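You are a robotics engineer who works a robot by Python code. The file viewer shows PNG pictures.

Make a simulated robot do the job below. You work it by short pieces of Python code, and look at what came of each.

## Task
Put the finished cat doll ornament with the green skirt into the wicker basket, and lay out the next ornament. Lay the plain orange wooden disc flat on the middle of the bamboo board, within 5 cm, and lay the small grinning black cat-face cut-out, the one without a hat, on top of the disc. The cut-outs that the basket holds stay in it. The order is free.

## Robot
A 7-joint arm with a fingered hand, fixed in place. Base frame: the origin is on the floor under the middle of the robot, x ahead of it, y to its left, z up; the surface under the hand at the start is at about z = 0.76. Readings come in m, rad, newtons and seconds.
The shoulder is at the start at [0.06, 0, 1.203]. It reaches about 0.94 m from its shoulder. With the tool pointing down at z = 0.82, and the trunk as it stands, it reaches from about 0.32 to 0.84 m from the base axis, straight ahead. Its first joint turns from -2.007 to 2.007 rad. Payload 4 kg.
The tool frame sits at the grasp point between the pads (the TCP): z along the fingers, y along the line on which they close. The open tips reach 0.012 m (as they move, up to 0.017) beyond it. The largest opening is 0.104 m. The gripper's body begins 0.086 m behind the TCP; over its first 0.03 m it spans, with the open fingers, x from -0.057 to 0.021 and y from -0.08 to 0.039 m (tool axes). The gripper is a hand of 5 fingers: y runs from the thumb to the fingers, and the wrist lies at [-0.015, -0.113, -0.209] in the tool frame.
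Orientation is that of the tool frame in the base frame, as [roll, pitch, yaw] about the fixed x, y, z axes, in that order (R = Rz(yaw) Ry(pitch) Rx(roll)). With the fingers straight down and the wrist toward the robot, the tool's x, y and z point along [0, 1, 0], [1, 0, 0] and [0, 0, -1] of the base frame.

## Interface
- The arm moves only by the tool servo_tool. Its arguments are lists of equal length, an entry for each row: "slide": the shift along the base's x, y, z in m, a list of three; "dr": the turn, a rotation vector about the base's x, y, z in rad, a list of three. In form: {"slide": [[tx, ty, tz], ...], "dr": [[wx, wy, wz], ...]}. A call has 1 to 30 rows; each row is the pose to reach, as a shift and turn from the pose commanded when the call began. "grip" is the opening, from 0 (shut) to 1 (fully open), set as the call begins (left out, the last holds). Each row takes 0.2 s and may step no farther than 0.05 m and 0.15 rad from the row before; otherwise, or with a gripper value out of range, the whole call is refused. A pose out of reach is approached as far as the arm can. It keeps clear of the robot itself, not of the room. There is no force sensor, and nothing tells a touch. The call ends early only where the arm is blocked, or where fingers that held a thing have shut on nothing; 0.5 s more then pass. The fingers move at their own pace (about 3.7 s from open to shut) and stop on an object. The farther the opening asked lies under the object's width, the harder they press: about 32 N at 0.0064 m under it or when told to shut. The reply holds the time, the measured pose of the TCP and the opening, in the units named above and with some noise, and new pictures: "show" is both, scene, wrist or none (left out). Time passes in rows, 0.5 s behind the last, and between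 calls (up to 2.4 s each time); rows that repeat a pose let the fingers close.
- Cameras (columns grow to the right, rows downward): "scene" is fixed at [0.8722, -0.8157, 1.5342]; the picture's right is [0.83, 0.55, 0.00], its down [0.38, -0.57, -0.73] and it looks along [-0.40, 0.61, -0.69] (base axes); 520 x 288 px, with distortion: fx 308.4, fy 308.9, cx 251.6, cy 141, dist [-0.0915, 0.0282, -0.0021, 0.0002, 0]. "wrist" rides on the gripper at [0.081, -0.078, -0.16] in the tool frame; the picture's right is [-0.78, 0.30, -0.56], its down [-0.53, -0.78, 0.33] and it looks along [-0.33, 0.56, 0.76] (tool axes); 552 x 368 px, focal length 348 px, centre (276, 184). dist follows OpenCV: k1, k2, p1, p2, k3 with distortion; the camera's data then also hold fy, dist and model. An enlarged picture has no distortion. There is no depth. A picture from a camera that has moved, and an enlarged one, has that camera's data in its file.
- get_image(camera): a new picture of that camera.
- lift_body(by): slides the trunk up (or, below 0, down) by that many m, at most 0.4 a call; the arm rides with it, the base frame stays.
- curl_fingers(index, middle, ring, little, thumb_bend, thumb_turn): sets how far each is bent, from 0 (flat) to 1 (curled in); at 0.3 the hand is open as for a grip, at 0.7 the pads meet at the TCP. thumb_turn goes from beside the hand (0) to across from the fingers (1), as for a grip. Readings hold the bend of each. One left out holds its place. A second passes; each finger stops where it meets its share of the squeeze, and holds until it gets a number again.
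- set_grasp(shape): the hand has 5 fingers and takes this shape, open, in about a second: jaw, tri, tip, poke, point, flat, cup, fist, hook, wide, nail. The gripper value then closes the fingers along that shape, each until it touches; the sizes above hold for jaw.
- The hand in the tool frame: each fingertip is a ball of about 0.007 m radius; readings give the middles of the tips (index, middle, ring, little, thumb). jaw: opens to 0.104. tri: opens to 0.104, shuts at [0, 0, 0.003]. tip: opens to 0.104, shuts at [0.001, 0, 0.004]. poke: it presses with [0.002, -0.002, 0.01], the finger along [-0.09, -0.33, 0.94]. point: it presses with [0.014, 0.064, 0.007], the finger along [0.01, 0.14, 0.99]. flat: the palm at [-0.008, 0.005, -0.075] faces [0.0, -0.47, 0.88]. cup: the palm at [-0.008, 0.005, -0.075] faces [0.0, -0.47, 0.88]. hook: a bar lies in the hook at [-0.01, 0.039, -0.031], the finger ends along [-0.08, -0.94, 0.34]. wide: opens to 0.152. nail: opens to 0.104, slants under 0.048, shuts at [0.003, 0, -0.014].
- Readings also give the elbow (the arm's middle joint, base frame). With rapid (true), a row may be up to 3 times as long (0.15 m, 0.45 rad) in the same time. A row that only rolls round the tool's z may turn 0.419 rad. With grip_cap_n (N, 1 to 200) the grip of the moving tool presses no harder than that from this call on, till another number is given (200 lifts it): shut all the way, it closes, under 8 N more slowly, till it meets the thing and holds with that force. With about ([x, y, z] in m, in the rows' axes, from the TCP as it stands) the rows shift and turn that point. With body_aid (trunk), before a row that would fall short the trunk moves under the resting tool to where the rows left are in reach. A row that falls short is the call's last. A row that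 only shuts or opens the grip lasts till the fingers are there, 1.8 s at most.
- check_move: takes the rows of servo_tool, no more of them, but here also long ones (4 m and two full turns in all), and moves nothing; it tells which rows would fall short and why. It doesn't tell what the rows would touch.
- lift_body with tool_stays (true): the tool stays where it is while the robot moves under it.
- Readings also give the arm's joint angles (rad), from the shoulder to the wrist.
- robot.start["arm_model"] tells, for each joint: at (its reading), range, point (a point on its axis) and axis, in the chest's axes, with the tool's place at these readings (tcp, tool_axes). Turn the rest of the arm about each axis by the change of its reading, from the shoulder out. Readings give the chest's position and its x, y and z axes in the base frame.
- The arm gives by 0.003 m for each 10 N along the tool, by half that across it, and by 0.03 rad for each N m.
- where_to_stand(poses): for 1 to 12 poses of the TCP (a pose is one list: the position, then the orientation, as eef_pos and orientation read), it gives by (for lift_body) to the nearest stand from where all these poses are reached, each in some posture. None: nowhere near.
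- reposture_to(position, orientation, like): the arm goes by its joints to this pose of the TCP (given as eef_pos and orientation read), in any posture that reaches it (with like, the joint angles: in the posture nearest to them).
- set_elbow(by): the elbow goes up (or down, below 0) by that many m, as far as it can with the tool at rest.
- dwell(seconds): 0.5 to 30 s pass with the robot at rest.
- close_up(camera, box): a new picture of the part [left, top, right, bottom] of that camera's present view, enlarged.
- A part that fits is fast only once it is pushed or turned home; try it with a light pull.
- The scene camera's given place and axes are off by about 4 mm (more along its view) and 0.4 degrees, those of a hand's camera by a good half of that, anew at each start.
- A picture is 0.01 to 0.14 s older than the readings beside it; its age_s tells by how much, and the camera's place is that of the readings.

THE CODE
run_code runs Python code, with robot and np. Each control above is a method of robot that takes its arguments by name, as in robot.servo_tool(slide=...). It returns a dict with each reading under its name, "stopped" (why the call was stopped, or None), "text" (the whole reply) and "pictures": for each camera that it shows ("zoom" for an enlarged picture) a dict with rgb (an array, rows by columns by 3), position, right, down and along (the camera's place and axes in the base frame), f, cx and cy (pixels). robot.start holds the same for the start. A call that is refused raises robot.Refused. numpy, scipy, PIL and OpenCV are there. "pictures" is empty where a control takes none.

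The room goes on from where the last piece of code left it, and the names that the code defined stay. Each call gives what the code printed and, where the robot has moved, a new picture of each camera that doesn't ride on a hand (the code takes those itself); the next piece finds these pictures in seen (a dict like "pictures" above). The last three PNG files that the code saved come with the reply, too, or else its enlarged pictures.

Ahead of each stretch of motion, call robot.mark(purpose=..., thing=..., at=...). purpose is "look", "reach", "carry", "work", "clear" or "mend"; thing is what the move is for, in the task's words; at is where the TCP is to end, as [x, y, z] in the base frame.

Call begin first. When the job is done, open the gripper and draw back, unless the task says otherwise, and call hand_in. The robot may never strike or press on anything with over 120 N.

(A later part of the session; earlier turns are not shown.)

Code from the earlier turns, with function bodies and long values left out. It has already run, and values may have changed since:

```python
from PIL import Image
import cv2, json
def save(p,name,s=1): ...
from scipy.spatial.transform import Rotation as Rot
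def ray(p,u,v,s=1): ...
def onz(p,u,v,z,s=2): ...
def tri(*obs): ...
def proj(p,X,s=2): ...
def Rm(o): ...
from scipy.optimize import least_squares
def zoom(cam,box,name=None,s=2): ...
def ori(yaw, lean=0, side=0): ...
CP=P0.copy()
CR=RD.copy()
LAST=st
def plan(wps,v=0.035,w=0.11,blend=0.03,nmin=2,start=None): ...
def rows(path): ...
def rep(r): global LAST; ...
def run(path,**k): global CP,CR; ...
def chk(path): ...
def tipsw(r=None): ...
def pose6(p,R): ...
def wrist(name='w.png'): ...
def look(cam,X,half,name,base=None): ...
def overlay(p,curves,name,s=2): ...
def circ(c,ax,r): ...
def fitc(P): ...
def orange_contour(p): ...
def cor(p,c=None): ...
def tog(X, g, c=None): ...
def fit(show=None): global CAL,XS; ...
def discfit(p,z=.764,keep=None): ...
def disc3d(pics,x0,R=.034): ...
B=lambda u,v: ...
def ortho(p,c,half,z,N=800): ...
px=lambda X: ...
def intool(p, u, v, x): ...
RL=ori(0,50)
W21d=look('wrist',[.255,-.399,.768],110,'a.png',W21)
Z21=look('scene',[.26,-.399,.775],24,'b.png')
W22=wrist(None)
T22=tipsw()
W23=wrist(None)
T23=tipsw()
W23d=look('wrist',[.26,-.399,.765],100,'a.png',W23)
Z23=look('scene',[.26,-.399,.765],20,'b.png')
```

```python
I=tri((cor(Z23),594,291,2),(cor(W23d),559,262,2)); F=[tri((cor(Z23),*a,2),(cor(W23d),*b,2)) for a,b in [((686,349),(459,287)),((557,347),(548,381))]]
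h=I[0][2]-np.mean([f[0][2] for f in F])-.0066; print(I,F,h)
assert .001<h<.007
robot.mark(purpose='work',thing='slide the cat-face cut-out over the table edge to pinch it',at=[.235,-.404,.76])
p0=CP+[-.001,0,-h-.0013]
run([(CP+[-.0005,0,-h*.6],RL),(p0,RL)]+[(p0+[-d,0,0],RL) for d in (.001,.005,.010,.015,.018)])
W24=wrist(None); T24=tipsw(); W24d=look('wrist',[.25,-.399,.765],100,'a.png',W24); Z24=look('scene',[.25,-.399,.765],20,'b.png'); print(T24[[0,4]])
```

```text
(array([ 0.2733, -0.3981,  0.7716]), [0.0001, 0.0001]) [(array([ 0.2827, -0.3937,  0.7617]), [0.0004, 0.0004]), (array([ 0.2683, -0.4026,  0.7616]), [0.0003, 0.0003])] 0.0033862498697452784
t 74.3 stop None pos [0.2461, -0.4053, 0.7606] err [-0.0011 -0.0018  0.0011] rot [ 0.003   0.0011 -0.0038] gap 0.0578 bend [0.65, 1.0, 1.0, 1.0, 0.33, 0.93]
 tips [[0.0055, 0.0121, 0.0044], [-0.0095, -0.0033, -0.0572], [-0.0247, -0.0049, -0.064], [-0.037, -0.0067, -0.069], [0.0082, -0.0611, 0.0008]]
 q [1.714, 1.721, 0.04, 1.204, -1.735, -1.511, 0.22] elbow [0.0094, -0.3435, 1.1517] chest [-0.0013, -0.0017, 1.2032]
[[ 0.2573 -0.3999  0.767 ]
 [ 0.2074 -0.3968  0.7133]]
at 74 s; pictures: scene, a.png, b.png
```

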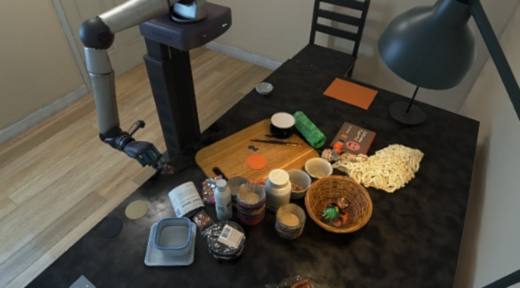

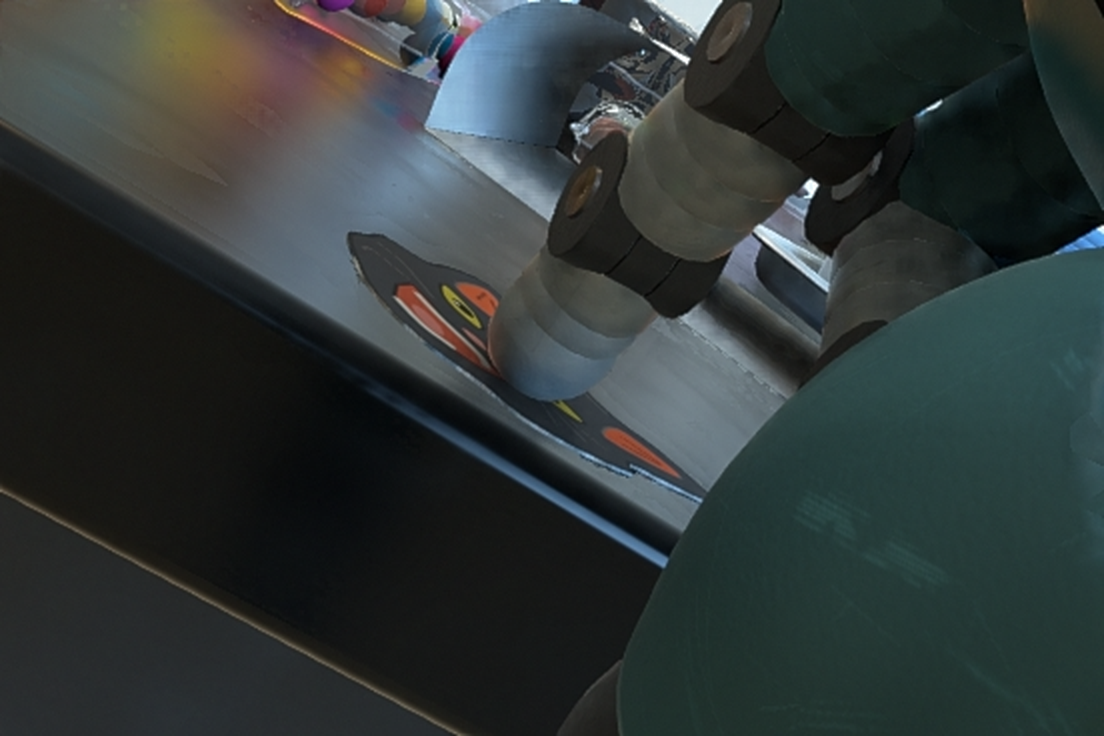

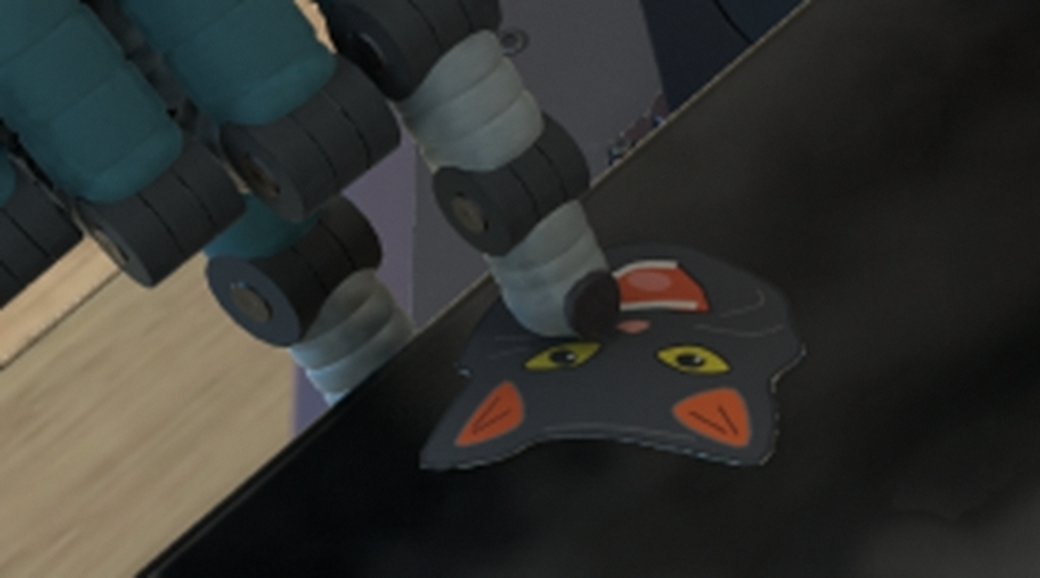

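```python
I=tri((cor(Z24),551,286,2),(cor(W24d),552,337,2)); F=tri((cor(Z24),691,360,2),(cor(W24d),460,305,2)); print(I,F,I[0][2]-F[0][2])
def eyes(p,z=.762):
    im=cv2.resize(p['rgb'],None,fx=2,fy=2,interpolation=cv2.INTER_CUBIC); hsv=cv2.cvtColor(im,cv2.COLOR_RGB2HSV); out={}
    for nm,lo,hi in (('eye',22,40),('red',0,14)):
        m=((hsv[...,0]>=lo)&(hsv[...,0]<=hi)&(hsv[...,1]>130)&(hsv[...,2]>60)).astype('u1'); m=cv2.morphologyEx(m,cv2.MORPH_CLOSE,np.ones((7,7) if nm=='red' else (31,31)))
        n,l,s,c=cv2.connectedComponentsWithStats(m); out[nm]=[onz(cor(p),*c[i],z)[:2] for i in range(1,n) if 400<s[i,4]<6000]
    return out
print(eyes(Z23),eyes(Z24))
run([(CP+[-d,0,-.0007],RL) for d in (.001,.004,.007,.008)])
W25=wrist(None); T25=tipsw(); W25d=look('wrist',[.245,-.399,.765],100,'a.png',W25); Z25=look('scene',[.25,-.399,.765],20,'b.png'); print(T25[[0,4]],eyes(Z25))
```

```text
(array([ 0.2543, -0.3982,  0.767 ]), [0.0004, 0.0004]) (array([ 0.274 , -0.3943,  0.7607]), [0.0006, 0.0006]) 0.006282977033880033
{'eye': [array([ 0.2831, -0.3931]), array([ 0.2681, -0.403 ])], 'red': [array([ 0.2729, -0.385 ]), array([ 0.2685, -0.4149]), array([ 0.2925, -0.3987])]} {'eye': [array([ 0.2605, -0.4032]), array([ 0.2752, -0.394 ])], 'red': [array([ 0.2632, -0.3872]), array([ 0.2605, -0.4156]), array([ 0.2846, -0.3996])]}
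t 75.9 stop None pos [0.2378, -0.4046, 0.7593] err [-0.0014 -0.0011  0.0005] rot [ 0.003   0.0011 -0.0038] gap 0.057 bend [0.67, 1.0, 1.0, 1.0, 0.33, 0.93]
 tips [[0.0056, 0.0115, 0.0039], [-0.0095, -0.0033, -0.0572], [-0.0247, -0.0049, -0.064], [-0.037, -0.0067, -0.069], [0.0082, -0.0611, 0.0008]]
 q [1.724, 1.724, 0.03, 1.197, -1.74, -1.525, 0.223] elbow [0.0052, -0.3418, 1.1514] chest [-0.0013, -0.0016, 1.2032]
[[ 0.2482 -0.3991  0.7656]
 [ 0.1991 -0.3961  0.712 ]] {'eye': [array([ 0.2535, -0.403 ]), array([ 0.2677, -0.3937])], 'red': [array([ 0.2552, -0.3875]), array([ 0.2535, -0.4154]), array([ 0.2773, -0.399 ])]}
at 76 s; pictures: scene, a.png, b.png
```

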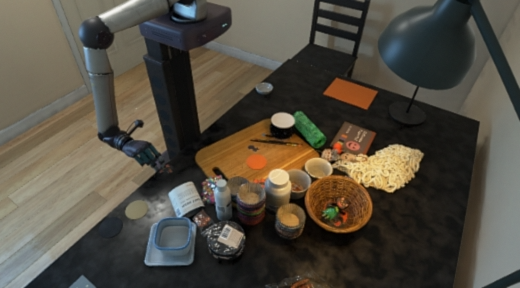

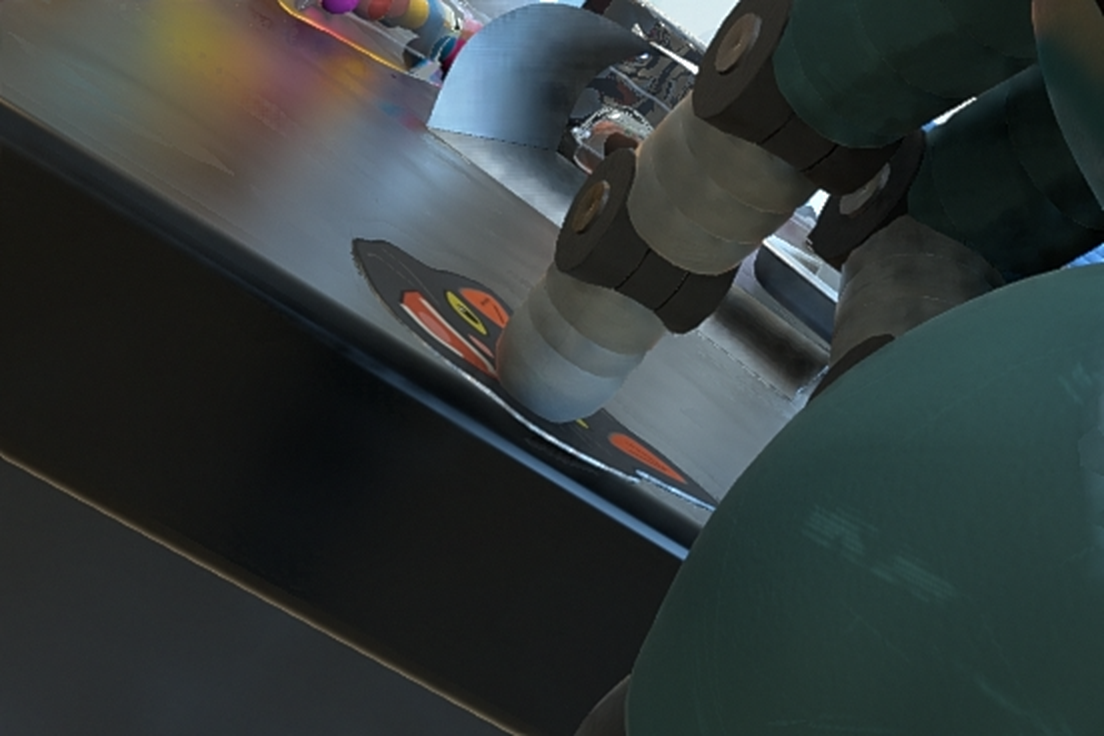

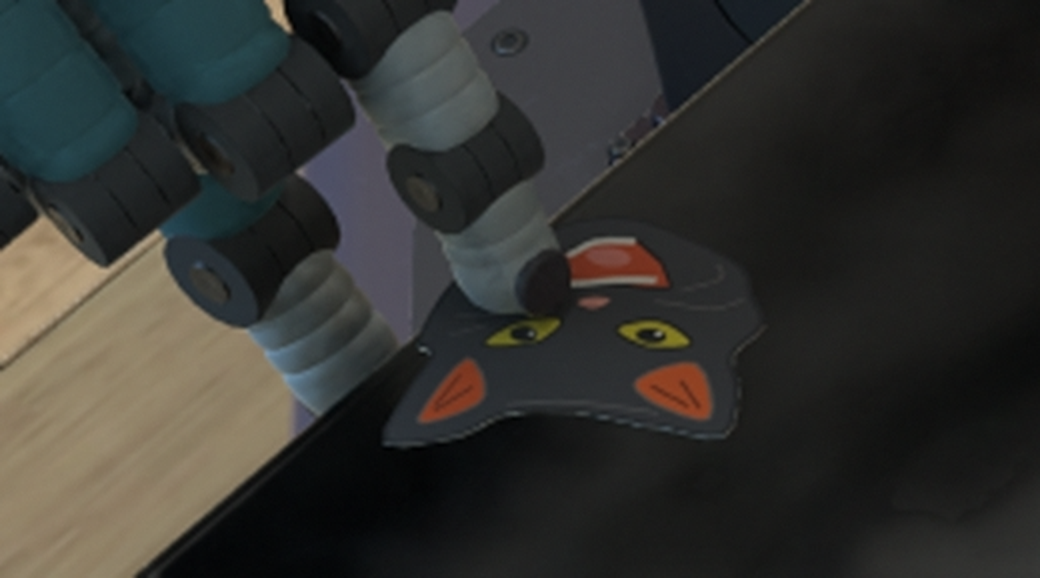

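```python
p0=CP.copy()
run([(p0+d,RL) for d in ([0,0,.004],[.003,0,.007],[.011,0,.007],[.014,0,.003],[.014,0,-.0005],[.013,0,-.0005],[.009,0,-.0004],[.004,0,-.0003],[0,0,-.0002],[-.001,0,-.0002])])
W26=wrist(None); T26=tipsw(); W26d=look('wrist',[.24,-.399,.76],110,'a.png',W26); Z26=look('scene',[.24,-.399,.765],20,'b.png'); print(T26[[0,4]],eyes(Z26))
o1=ortho(Z26,[.25,-.40],.04,.762); Image.fromarray(np.clip(o1.astype(float)*1.8,0,255).astype('u1')).save('c.png')
```

```text
t 78.1 stop None pos [0.2364, -0.4051, 0.7588] err [-0.0018 -0.0016  0.0002] rot [ 0.001   0.0011 -0.0048] gap 0.0571 bend [0.67, 1.0, 1.0, 1.0, 0.33, 0.93]
 tips [[0.0056, 0.0115, 0.0039], [-0.0095, -0.0033, -0.0572], [-0.0247, -0.0049, -0.064], [-0.037, -0.0067, -0.069], [0.0082, -0.0611, 0.0008]]
 q [1.721, 1.724, 0.021, 1.199, -1.735, -1.531, 0.22] elbow [0.008, -0.3414, 1.1515] chest [-0.0014, -0.0017, 1.2032]
[[ 0.2468 -0.3996  0.7651]
 [ 0.1977 -0.3967  0.7115]] {'eye': [array([ 0.2564, -0.3923])], 'red': [array([ 0.2446, -0.3848]), array([ 0.2404, -0.4147]), array([ 0.2643, -0.3984])]}
at 78 s; pictures: scene, a.png, b.png, c.png
```

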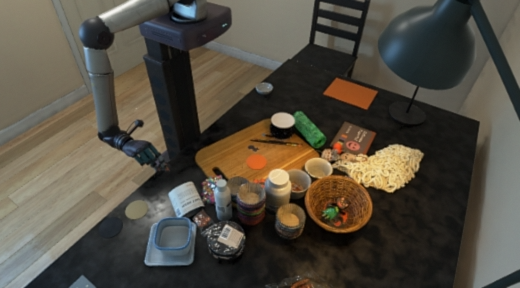

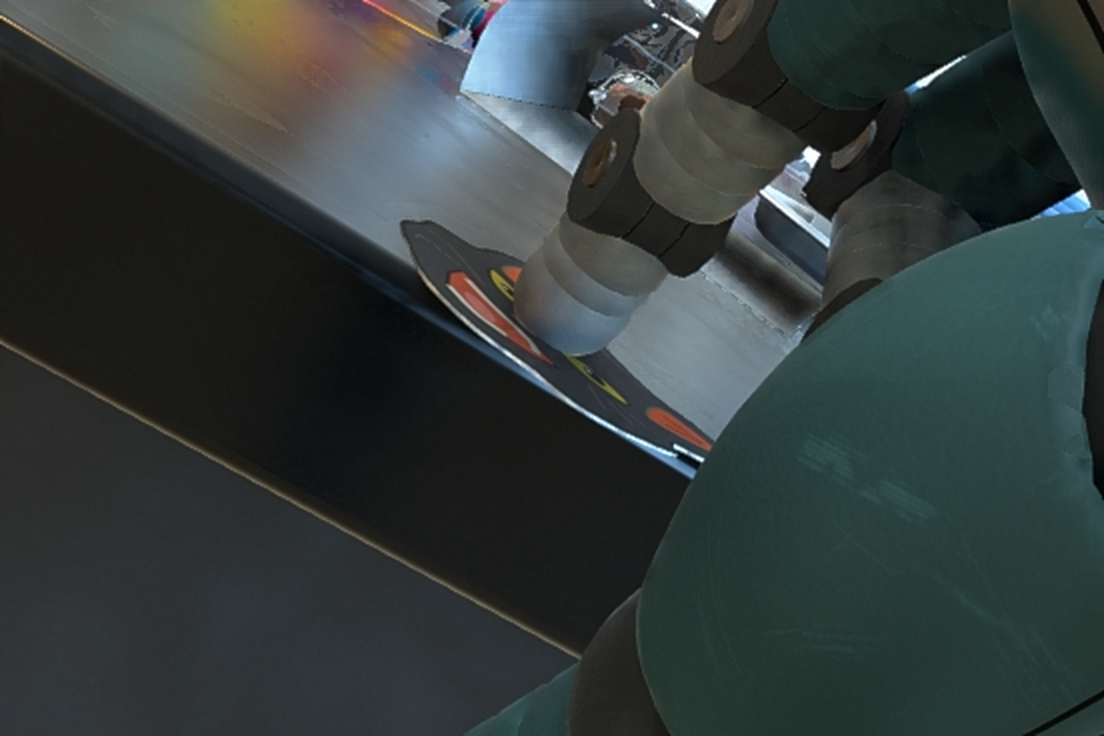

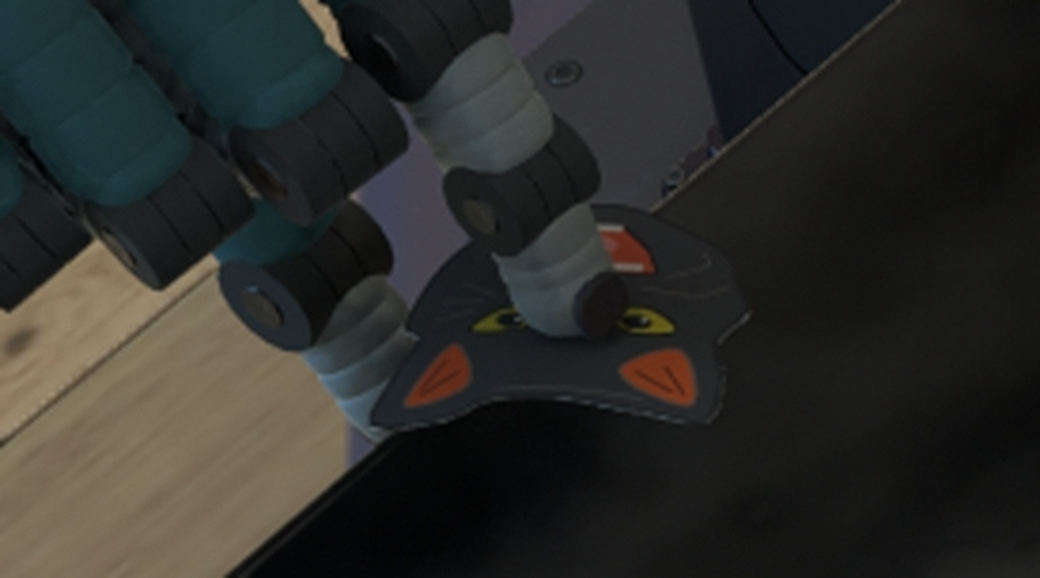

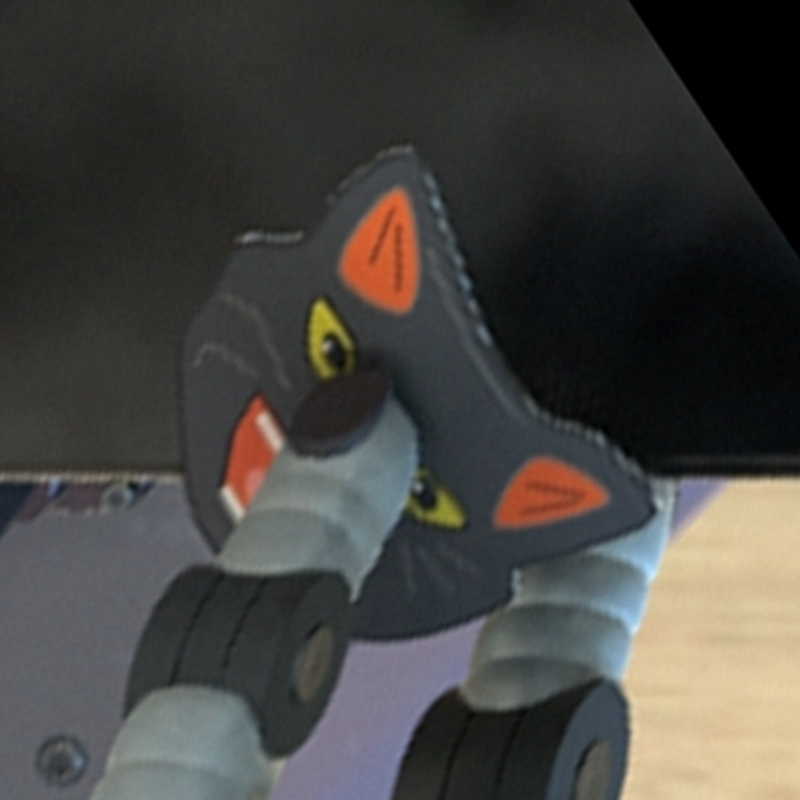

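```python
robot.mark(purpose='reach',thing='overhanging part of the cat-face cut-out',at=[float(x) for x in LAST['eef_pos']])
rep(robot.curl_fingers(thumb_bend=0.64,thumb_turn=0.965))
```

```text
t 79.8 stop None pos [0.2363, -0.405, 0.7587] err [-0.0019 -0.0015  0.0001] rot [ 0.003   0.0011 -0.0038] gap 0.0275 bend [0.67, 1.0, 1.0, 1.0, 0.62, 0.99]
 tips [[0.0056, 0.0115, 0.0039], [-0.0095, -0.0033, -0.0572], [-0.0247, -0.0049, -0.064], [-0.037, -0.0067, -0.069], [0.0018, -0.0312, 0.0059]]
 q [1.721, 1.724, 0.021, 1.199, -1.735, -1.532, 0.22] elbow [0.008, -0.3414, 1.1515] chest [-0.0013, -0.0016, 1.2032]
at 80 s; pictures: scene
```

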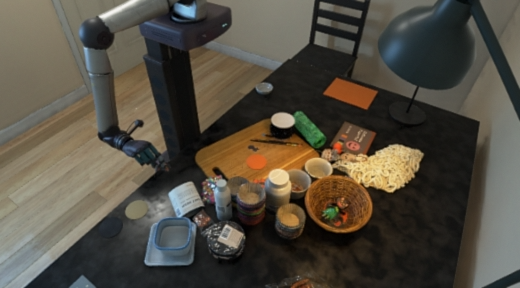

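```python
chk([(CP,CR)])
W27=wrist(None); W27d=look('wrist',[.235,-.399,.757],110,'a.png',W27); Z27=look('scene',[.24,-.399,.765],20,'b.png')
```

```text
every row is in reach
fingertips at the last pose, as now bent (base frame): [[0.246, -0.399, 0.766], [0.191, -0.414, 0.794], [0.184, -0.43, 0.797], [0.18, -0.442, 0.799], [0.221, -0.403, 0.732]]
at 80 s; pictures: scene, a.png, b.png
```

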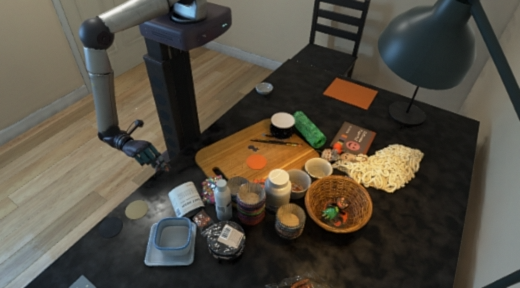

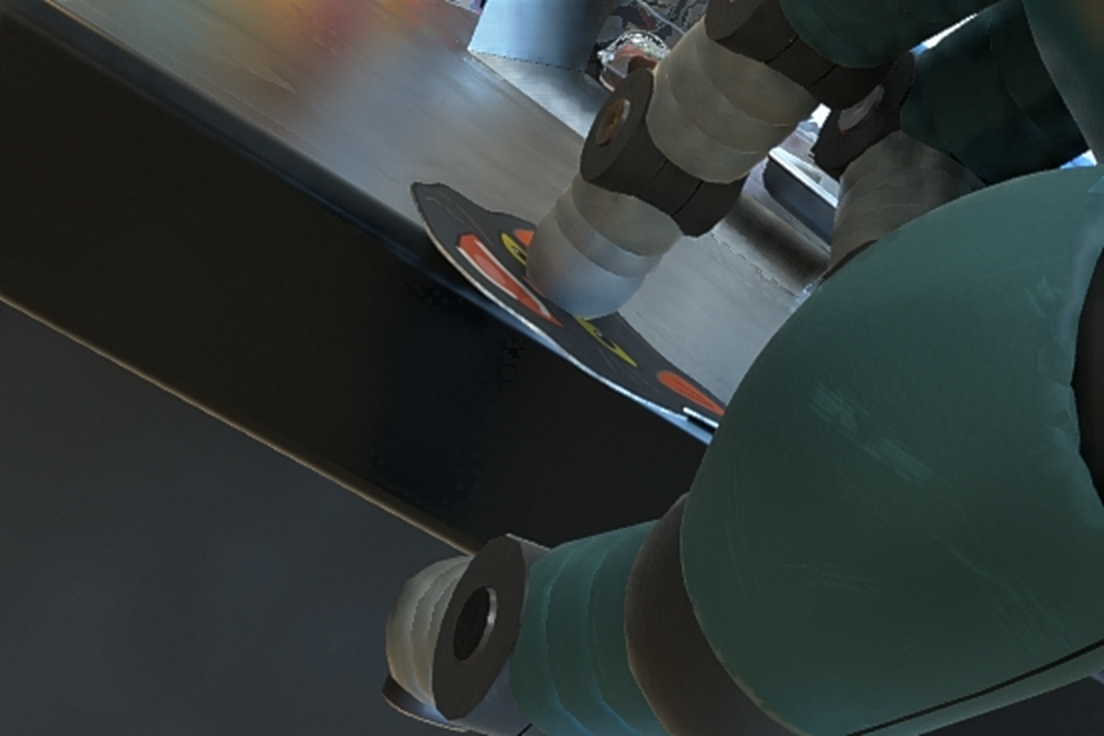

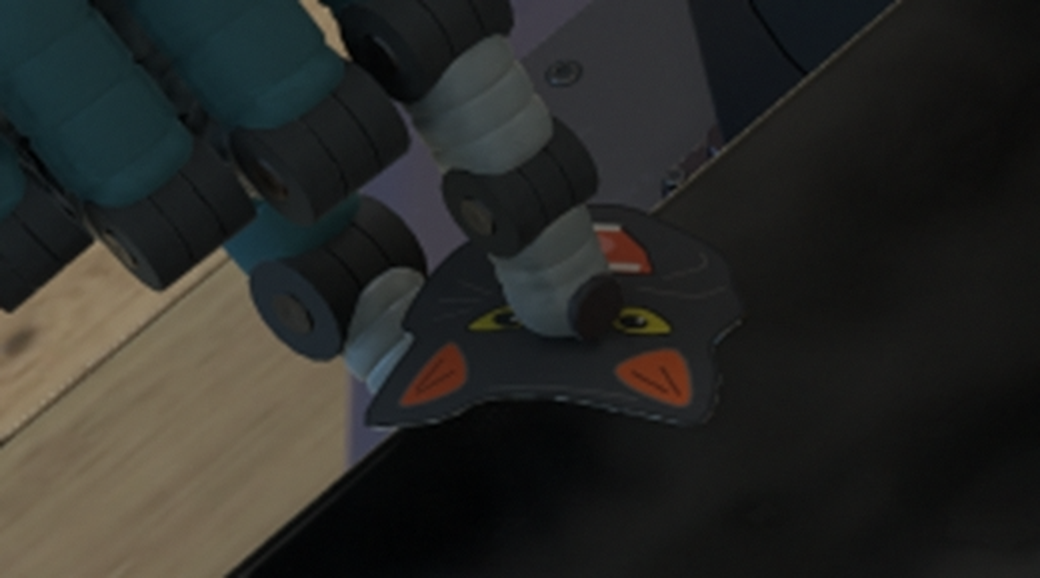

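```python
rep(robot.curl_fingers(thumb_bend=0.74,thumb_turn=0.955))
W28=wrist(None); T28=tipsw(); W28d=look('wrist',[.235,-.399,.757],110,'a.png',W28); Z28=look('scene',[.24,-.399,.765],20,'b.png'); print(T28[[0,4]])
```

```text
t 81.2 stop None pos [0.2364, -0.4046, 0.7594] err [-0.0018 -0.0011  0.0008] rot [ 0.001   0.0011 -0.0048] gap 0.0035 bend [0.66, 1.0, 1.0, 1.0, 0.71, 0.99]
 tips [[0.0056, 0.0125, 0.0049], [-0.0095, -0.0033, -0.0572], [-0.0247, -0.0049, -0.064], [-0.037, -0.0067, -0.069], [0.0071, -0.0065, 0.0032]]
 q [1.723, 1.724, 0.021, 1.199, -1.735, -1.532, 0.22] elbow [0.008, -0.3414, 1.1515] chest [-0.0017, -0.0017, 1.2032]
[[ 0.2482 -0.3991  0.7658]
 [ 0.2347 -0.3975  0.7524]]
at 81 s; pictures: scene, a.png, b.png
```

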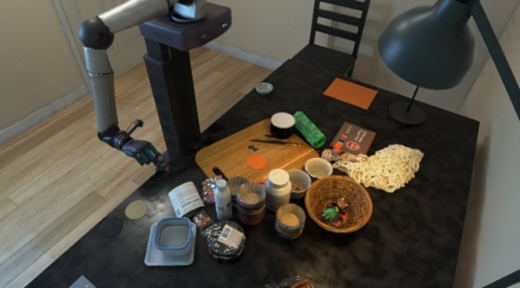

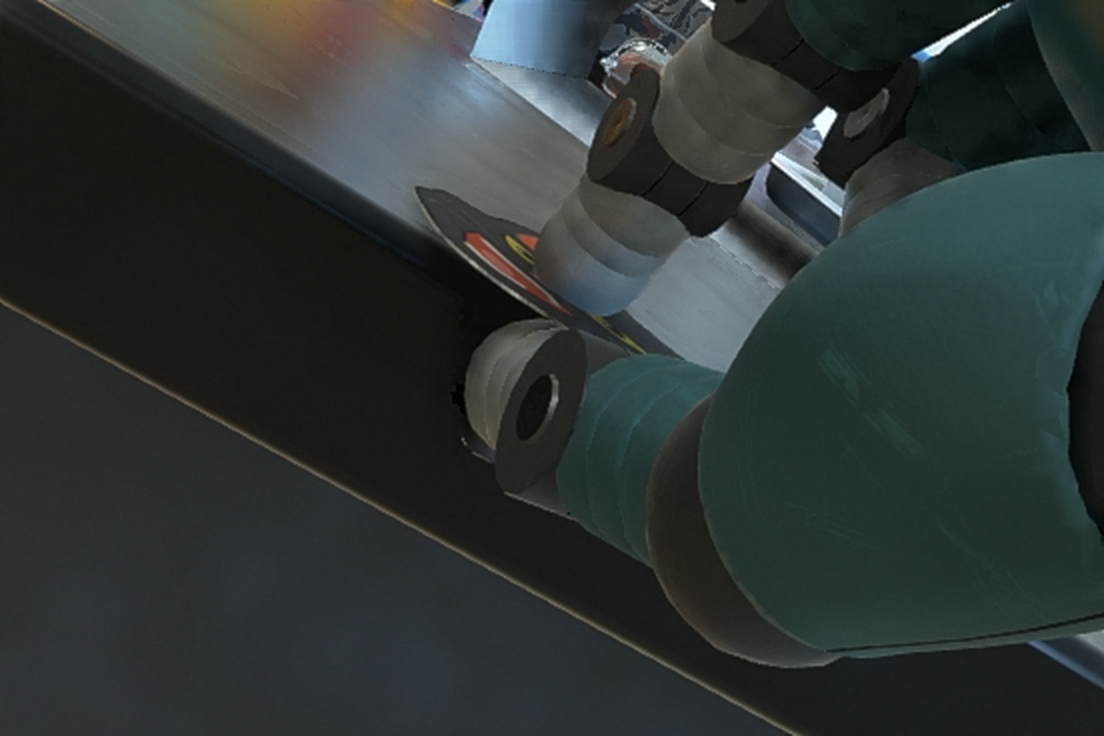

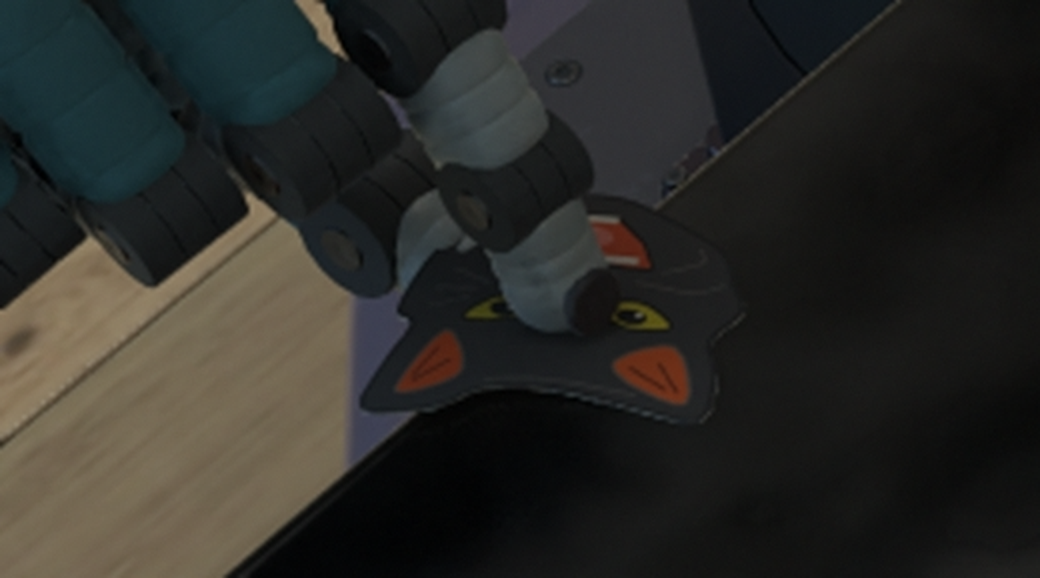

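```python
rep(robot.curl_fingers(index=0.72,thumb_bend=0.74))
robot.mark(purpose='carry',thing='cat-face cut-out onto the orange disc',at=[.495,-.219,.805])
p0=CP.copy()
run([(p0+d,RL) for d in ([0,0,.002],[0,0,.005],[.0005,0,.009],[.002,0,.014],[.004,0,.019])])
W29=wrist(None); T29=tipsw(); W29d=look('wrist',CP+[.008,.005,-.005],110,'a.png',W29); Z29=look('scene',[.245,-.399,.772],20,'b.png'); print(T29[[0,4]])
```

```text
t 82.3 stop None pos [0.2345, -0.4044, 0.7598] err [-0.0037 -0.0009  0.0012] rot [ 0.001   0.0011 -0.0038] gap 0.0032 bend [0.65, 1.0, 1.0, 1.0, 0.72, 0.98]
 tips [[0.0052, 0.0124, 0.0041], [-0.0095, -0.0033, -0.0572], [-0.0247, -0.0049, -0.064], [-0.037, -0.0067, -0.069], [0.0072, -0.0048, 0.0018]]
 q [1.723, 1.723, 0.019, 1.199, -1.737, -1.534, 0.22] elbow [0.0071, -0.3433, 1.1488] chest [-0.0017, -0.0017, 1.2032]
t 83.9 stop None pos [0.2411, -0.4046, 0.7784] err [-0.0011 -0.0011  0.0008] rot [ 0.001   0.0011 -0.0038] gap 0.0001 bend [0.66, 1.0, 1.0, 1.0, 0.74, 0.98]
 tips [[0.0064, 0.0118, 0.0041], [-0.0095, -0.0033, -0.0572], [-0.0247, -0.0049, -0.064], [-0.037, -0.0067, -0.069], [0.0079, -0.0006, 0.0006]]
 q [1.714, 1.665, 0.023, 1.269, -1.726, -1.527, 0.209] elbow [0.0095, -0.3473, 1.1689] chest [-0.0013, -0.0018, 1.2032]
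[[ 0.2519 -0.3982  0.7848]
 [ 0.2412 -0.3967  0.7776]]
at 84 s; pictures: scene, a.png, b.png
```

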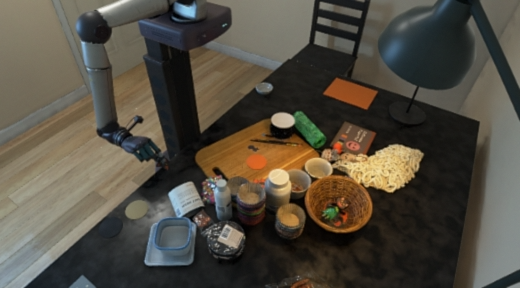

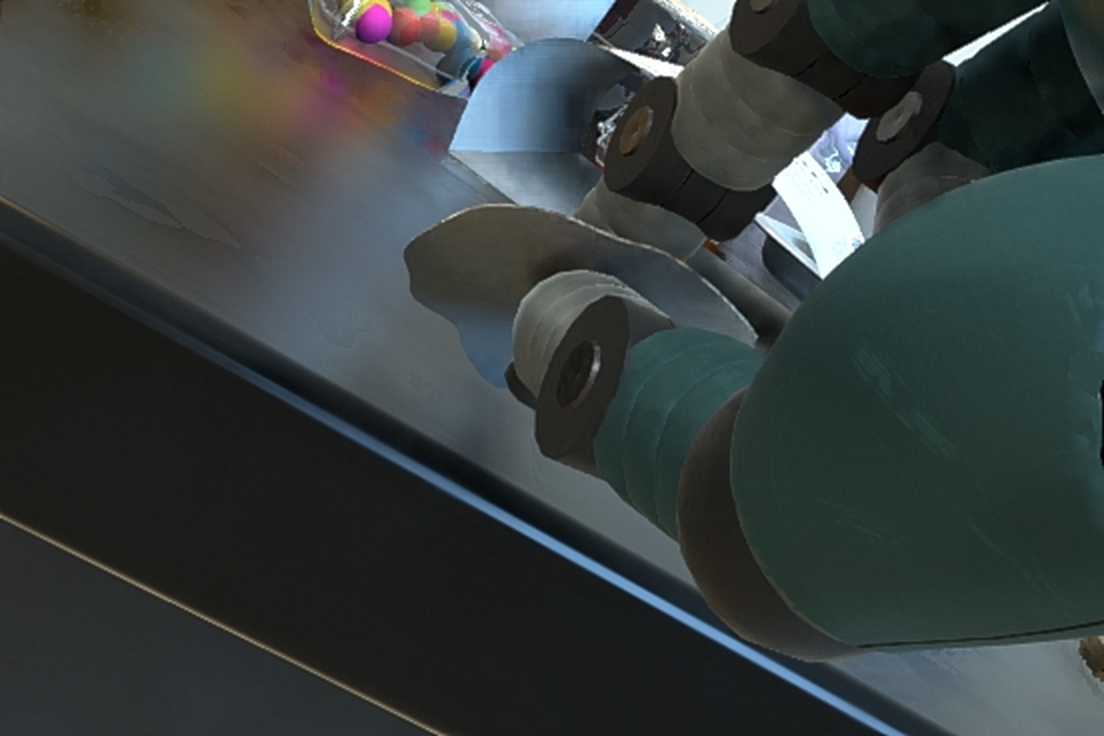

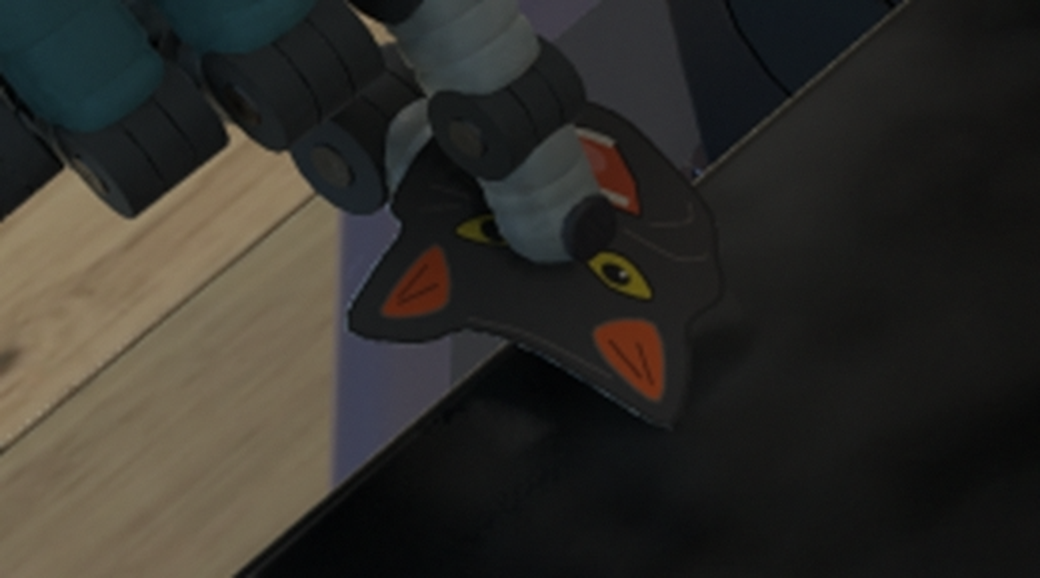

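```python
RM=ori(0,42)
path=plan([([.252,-.402,.80],RL),([.295,-.36,.826],RL),([.39,-.27,.828],ori(0,46)),([.497,-.219,.822],RM)],v=0.028,blend=0.02)
c=robot.check_move(**rows(path+[(np.array([.497,-.219,.795]),RM),(np.array([.46,-.219,.81]),RM)]))['text']; print(c)
if c.startswith('every'):
    run(path)
    W30=wrist('c.png'); T30=tipsw(); W30d=look('wrist',CP+[.008,.005,-.018],120,'a.png',W30); Z30=look('scene',[.503,-.214,.80],26,'b.png'); print(T30[[0,4]])
```

```text
every row is in reach
fingertips at the last pose, as now bent (base frame): [[0.47, -0.213, 0.816], [0.418, -0.229, 0.851], [0.412, -0.245, 0.855], [0.408, -0.257, 0.858], [0.458, -0.212, 0.81]]
t 87.8 stop None pos [0.4967, -0.2195, 0.8235] err [-0.0003 -0.0005  0.0015] rot [ 0.003  -0.0016  0.0012] gap 0.0001 bend [0.66, 1.0, 1.0, 1.0, 0.73, 0.98]
 tips [[0.008, 0.0122, 0.0038], [-0.0095, -0.0033, -0.0572], [-0.0247, -0.0049, -0.064], [-0.037, -0.0067, -0.069], [0.009, -0.0002, 0.0003]]
 q [1.311, 1.539, 0.433, 1.796, -1.131, -1.038, -0.346] elbow [0.1491, -0.3379, 1.2139] chest [0.0015, -0.0016, 1.2026]
[[ 0.5083 -0.2115  0.8289]
 [ 0.4967 -0.2105  0.8232]]
at 88 s; pictures: scene, c.png, a.png, b.png
```

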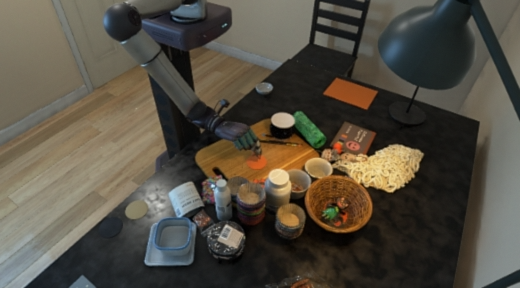

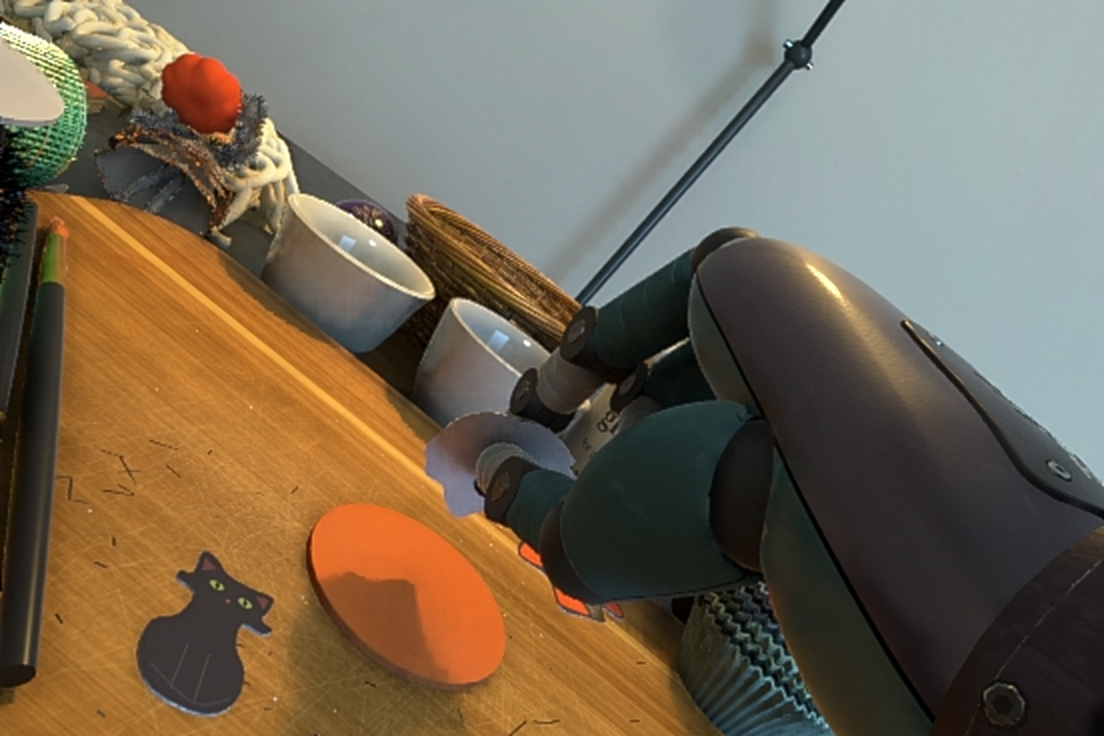

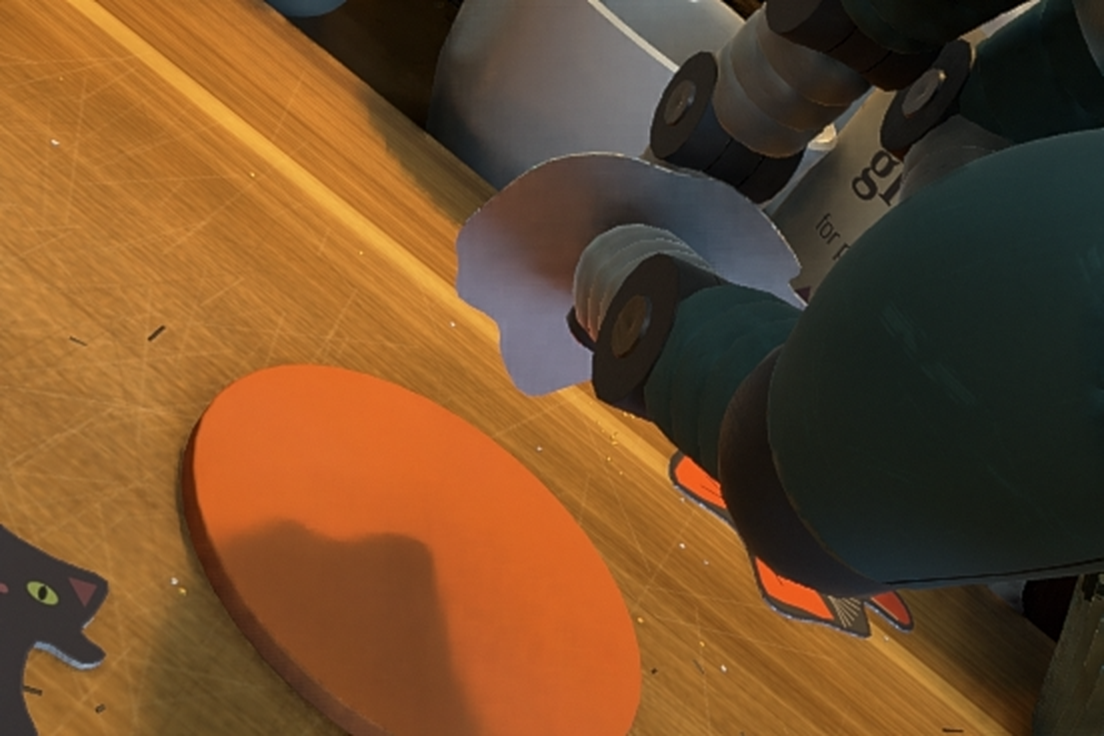

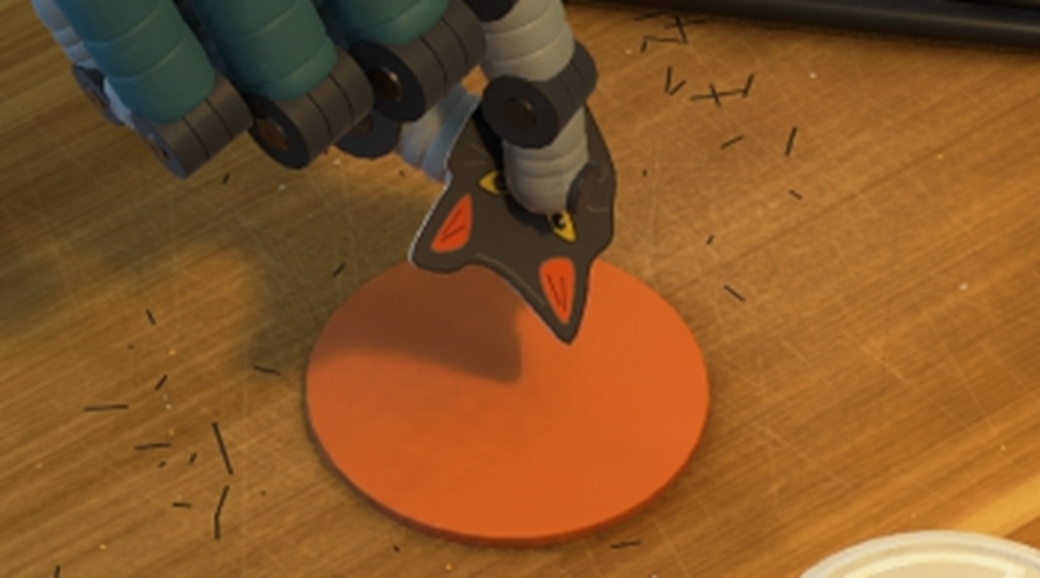

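```python
M=lambda u,v: np.array([(409-v)*1e-4,(334-u)*1e-4,0])
MD=dict(tip1=M(362,130),ck1=M(195,222),n1=M(265,218),e1=M(287,333),e2=M(377,477),o1=M(358,172),o2=M(563,482),tip2=M(613,495),n2=M(468,580),com=M(334,409),end=M(334,622),chin=M(145,480))
def cardfit(obs,x0):
    def res(x):
        R=Rot.from_rotvec(x[3:]).as_matrix(); out=[]
        for p,k,u,v in obs:
            q=cor(p); X=x[:3]+R@MD[k]; d=(X-q['position'])@q['along']; out+=list((proj(q,X)-[u,v])/2/p['f']*d)
        return np.array(out)*1e3
    so=least_squares(res,x0); R=Rot.from_rotvec(so.x[3:]).as_matrix(); print('res',so.fun.round(1)); print('normal',R[:,2],'slope',np.degrees(np.arccos(R[2,2])))
    return so.x[:3],R
obs=[(Z30,'tip1',569,342),(Z30,'o1',562,322),(Z30,'e1',559,223),(Z30,'e2',497,182),(Z30,'o2',432,248),(Z30,'tip2',412,260),(Z30,'n2',447,165),(Z30,'ck1',612,240),(W30d,'tip1',532,394),(W30d,'ck1',458,292),(W30d,'n1',497,320),(W30d,'n2',801,268)]
C,Rc=cardfit(obs,[.503,-.21,.82,0,1,0])
for k in MD: print(k,C+Rc@MD[k])
th=onz(cor(W30d),630,295,.8245); print('thumb',th,Rc.T@(th-C),'idx',onz(cor(Z30),549,172,.830),Rc.T@(onz(cor(Z30),549,172,.830)-C))
for z in (.775,.7765,.778):
    print(z,fitc([onz(cor(W30d),u,v,z) for u,v in [(194,460),(230,385),(310,364),(450,412),(560,503),(640,670),(250,612),(330,700)]]),fitc([onz(cor(Z30),u,v,z) for u,v in [(307,385),(345,305),(660,290),(709,385),(655,495),(515,538),(370,492)]]))
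```

```text
res [-0.   0.6  0.1  0.3 -0.3 -0.4  0.2  0.1 -0.2  0.1 -0.4  0.1 -0.2 -0.1
 -0.5  0.1 -1.  -0.6  0.  -0.1  0.5  0.1 -0.2 -0.7]
normal [ 0.924  -0.0458  0.3796] slope 67.69294004621369
tip1 [ 0.5142 -0.2164  0.7949]
ck1 [ 0.5114 -0.1998  0.8037]
n1 [ 0.5113 -0.2068  0.8032]
e1 [ 0.5068 -0.209   0.8138]
e2 [ 0.501  -0.218   0.8269]
o1 [ 0.5126 -0.2161  0.7988]
o2 [ 0.5    -0.2366  0.827 ]
tip2 [ 0.4993 -0.2416  0.8281]
n2 [ 0.4967 -0.2272  0.8363]
com [ 0.5037 -0.2137  0.8207]
end [ 0.4956 -0.2138  0.8404]
chin [ 0.5018 -0.1949  0.8277]
thumb [ 0.4888 -0.2095  0.8245] [-0.0092  0.0037 -0.0126] idx [ 0.5081 -0.2141  0.83  ] [-0.0069 -0.      0.0075]
0.775 (array([ 0.5013, -0.2154]), np.float64(0.0340953254855955), np.float64(0.0005800277182668109)) (array([ 0.5013, -0.2137]), np.float64(0.03385269945223519), np.float64(0.00043873037406854526))
0.7765 (array([ 0.4991, -0.2145]), np.float64(0.03364875458921534), np.float64(0.0005724306798328277)) (array([ 0.5021, -0.2149]), np.float64(0.03378587748420229), np.float64(0.00043786436257140654))
0.778 (array([ 0.4968, -0.2135]), np.float64(0.03320218369282635), np.float64(0.0005648336414073168)) (array([ 0.5028, -0.2161]), np.float64(0.03371905551616646), np.float64(0.0004369983510711453))
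at 88 s; pictures: none, as the robot has not moved
```

```python
u=MD['ck1']-MD['tip1']; u/=np.linalg.norm(u); nn=np.array([u[1],-u[0],0]); Am=np.c_[nn,u,[0,0,1]]
sl=np.radians(66); hd=np.radians(-12)
Rz=Rot.from_euler('z',hd).as_matrix()
Aw=Rz@np.c_[[np.cos(sl),0,-np.sin(sl)],[0,1,0],[np.sin(sl),0,np.cos(sl)]]
Rn=Aw@Am.T; dR=Rn@Rc.T; print('turn',np.degrees(Rot.from_matrix(dR).as_rotvec()))
dfoot=MD['tip1']@nn; fw=Rz[:,0]
foot=np.array([.5015,-.2145,.7757])+fw*(dfoot+.001); Cn=foot-Aw[:,0]*dfoot
Pm=np.array(LAST['eef_pos']); Pn=Cn+dR@(Pm-C)+(CP-Pm); RN=dR@CR; print(Pn,RN)
for nm,x in dict(cam=[.081,-.078,-.16],wrist=[-.015,-.113,-.209],thumbbase=[.021,-.08,-.09],thumbip=[.02,-.035,-.015],little=[-.058,.02,-.04]).items(): print(nm,Pn+RN@x)
path=plan([(Pn+[0,0,.012],RN),(Pn,RN)],v=0.008,w=0.1,blend=0.006)
c=robot.check_move(**rows(path+[(Pn-fw*.05+[0,0,.01],RN)]))['text']; print(c,len(path))
if c.startswith('every') and (Pn+RN@[.081,-.078,-.16])[2]>.815:
    run(path)
    W31=wrist(None); T31=tipsw(); W31d=look('wrist',[.515,-.215,.79],130,'a.png',W31); Z31=look('scene',[.503,-.214,.795],26,'b.png'); print(T31[[0,4]])
```

```text
turn [-27.7543   1.9396 -20.8142]
[ 0.508  -0.2181  0.8   ] [[ 0.3335  0.7736  0.5389]
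 [ 0.8222  0.041  -0.5677]
 [-0.4612  0.6324 -0.6224]]
cam [ 0.3884 -0.0639  0.8129]
wrist [ 0.3029 -0.1164  0.8656]
thumbbase [ 0.4046 -0.153   0.7958]
thumbip [ 0.4795 -0.1946  0.778 ]
little [ 0.4826 -0.2423  0.8643]
every row is in reach
fingertips at the last pose, as now bent (base frame): [[0.471, -0.204, 0.813], [0.421, -0.184, 0.849], [0.411, -0.193, 0.859], [0.403, -0.2, 0.867], [0.46, -0.201, 0.807]] 10
at 88 s; pictures: scene
```

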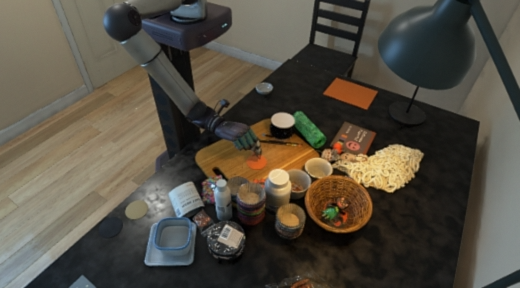

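```python
sl=np.radians(69); hd=np.radians(4)
Rz=Rot.from_euler('z',hd).as_matrix()
Aw=Rz@np.c_[[np.cos(sl),0,-np.sin(sl)],[0,1,0],[np.sin(sl),0,np.cos(sl)]]
Rn=Rot.from_rotvec(Aw[:,2]*np.radians(2)).as_matrix()@Aw@Am.T; dR=Rn@Rc.T; print('turn',np.degrees(Rot.from_matrix(dR).as_rotvec()))
fw=Rz[:,0]; foot=np.array([.5015,-.2145,.7762])+fw*(dfoot+.001); Cn=foot-Aw[:,0]*dfoot
print([Cn+Rn@MD[k] for k in ('tip1','ck1')])
Pn=Cn+dR@(Pm-C)+(CP-Pm); RN=dR@CR; print(Pn)
ip=intool(W30d,630,325,.019); print('ip',ip)
for nm,x in dict(cam=[.081,-.078,-.16],wrist=[-.015,-.113,-.209],thumbbase=[.021,-.08,-.09],thumbip=ip).items(): print(nm,Pn+RN@x)
path=plan([(Pn+[0,0,.012],RN),(Pn,RN)],v=0.008,w=0.1,blend=0.006)
c=robot.check_move(**rows(path+[(Pn-fw*.05+[0,0,.01],RN)]))['text']; print(c,len(path))
if c.startswith('every') and (Pn+RN@[.081,-.078,-.16])[2]>.815 and (Pn+RN@ip)[2]>.789:
    run(path)
    W31=wrist(None); T31=tipsw(); W31d=look('wrist',[.515,-.215,.79],130,'a.png',W31); Z31=look('scene',[.503,-.214,.795],26,'b.png'); print(T31[[0,4]])
```

```text
turn [-26.0873   1.0145  -3.6469]
[array([ 0.5268, -0.2279,  0.7757]), array([ 0.5252, -0.2089,  0.7763])]
[ 0.5103 -0.2164  0.8013]
ip [ 0.019  -0.0177 -0.0271]
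cam [ 0.3524 -0.1037  0.826 ]
wrist [ 0.2886 -0.1802  0.8801]
thumbbase [ 0.3925 -0.1839  0.8044]
thumbip [ 0.4804 -0.1937  0.8004]
every row is in reach
fingertips at the last pose, as now bent (base frame): [[0.471, -0.212, 0.813], [0.419, -0.209, 0.853], [0.412, -0.221, 0.863], [0.407, -0.23, 0.871], [0.459, -0.213, 0.808]] 9
t 90.0 stop None pos [0.5084, -0.2174, 0.8029] err [-0.0019 -0.001   0.0016] rot [-0.0034  0.0005 -0.0019] gap 0.0001 bend [0.66, 1.0, 1.0, 1.0, 0.73, 0.98]
 tips [[0.008, 0.0122, 0.0038], [-0.0095, -0.0033, -0.0572], [-0.0247, -0.0049, -0.064], [-0.037, -0.0067, -0.069], [0.009, -0.0002, 0.0003]]
 q [1.182, 1.609, 0.424, 1.819, -0.85, -1.215, -0.962] elbow [0.1933, -0.3258, 1.1894] chest [0.0011, -0.001, 1.2014]
[[ 0.5206 -0.2087  0.8041]
 [ 0.509  -0.2095  0.7986]]
at 90 s; pictures: scene, a.png, b.png
```

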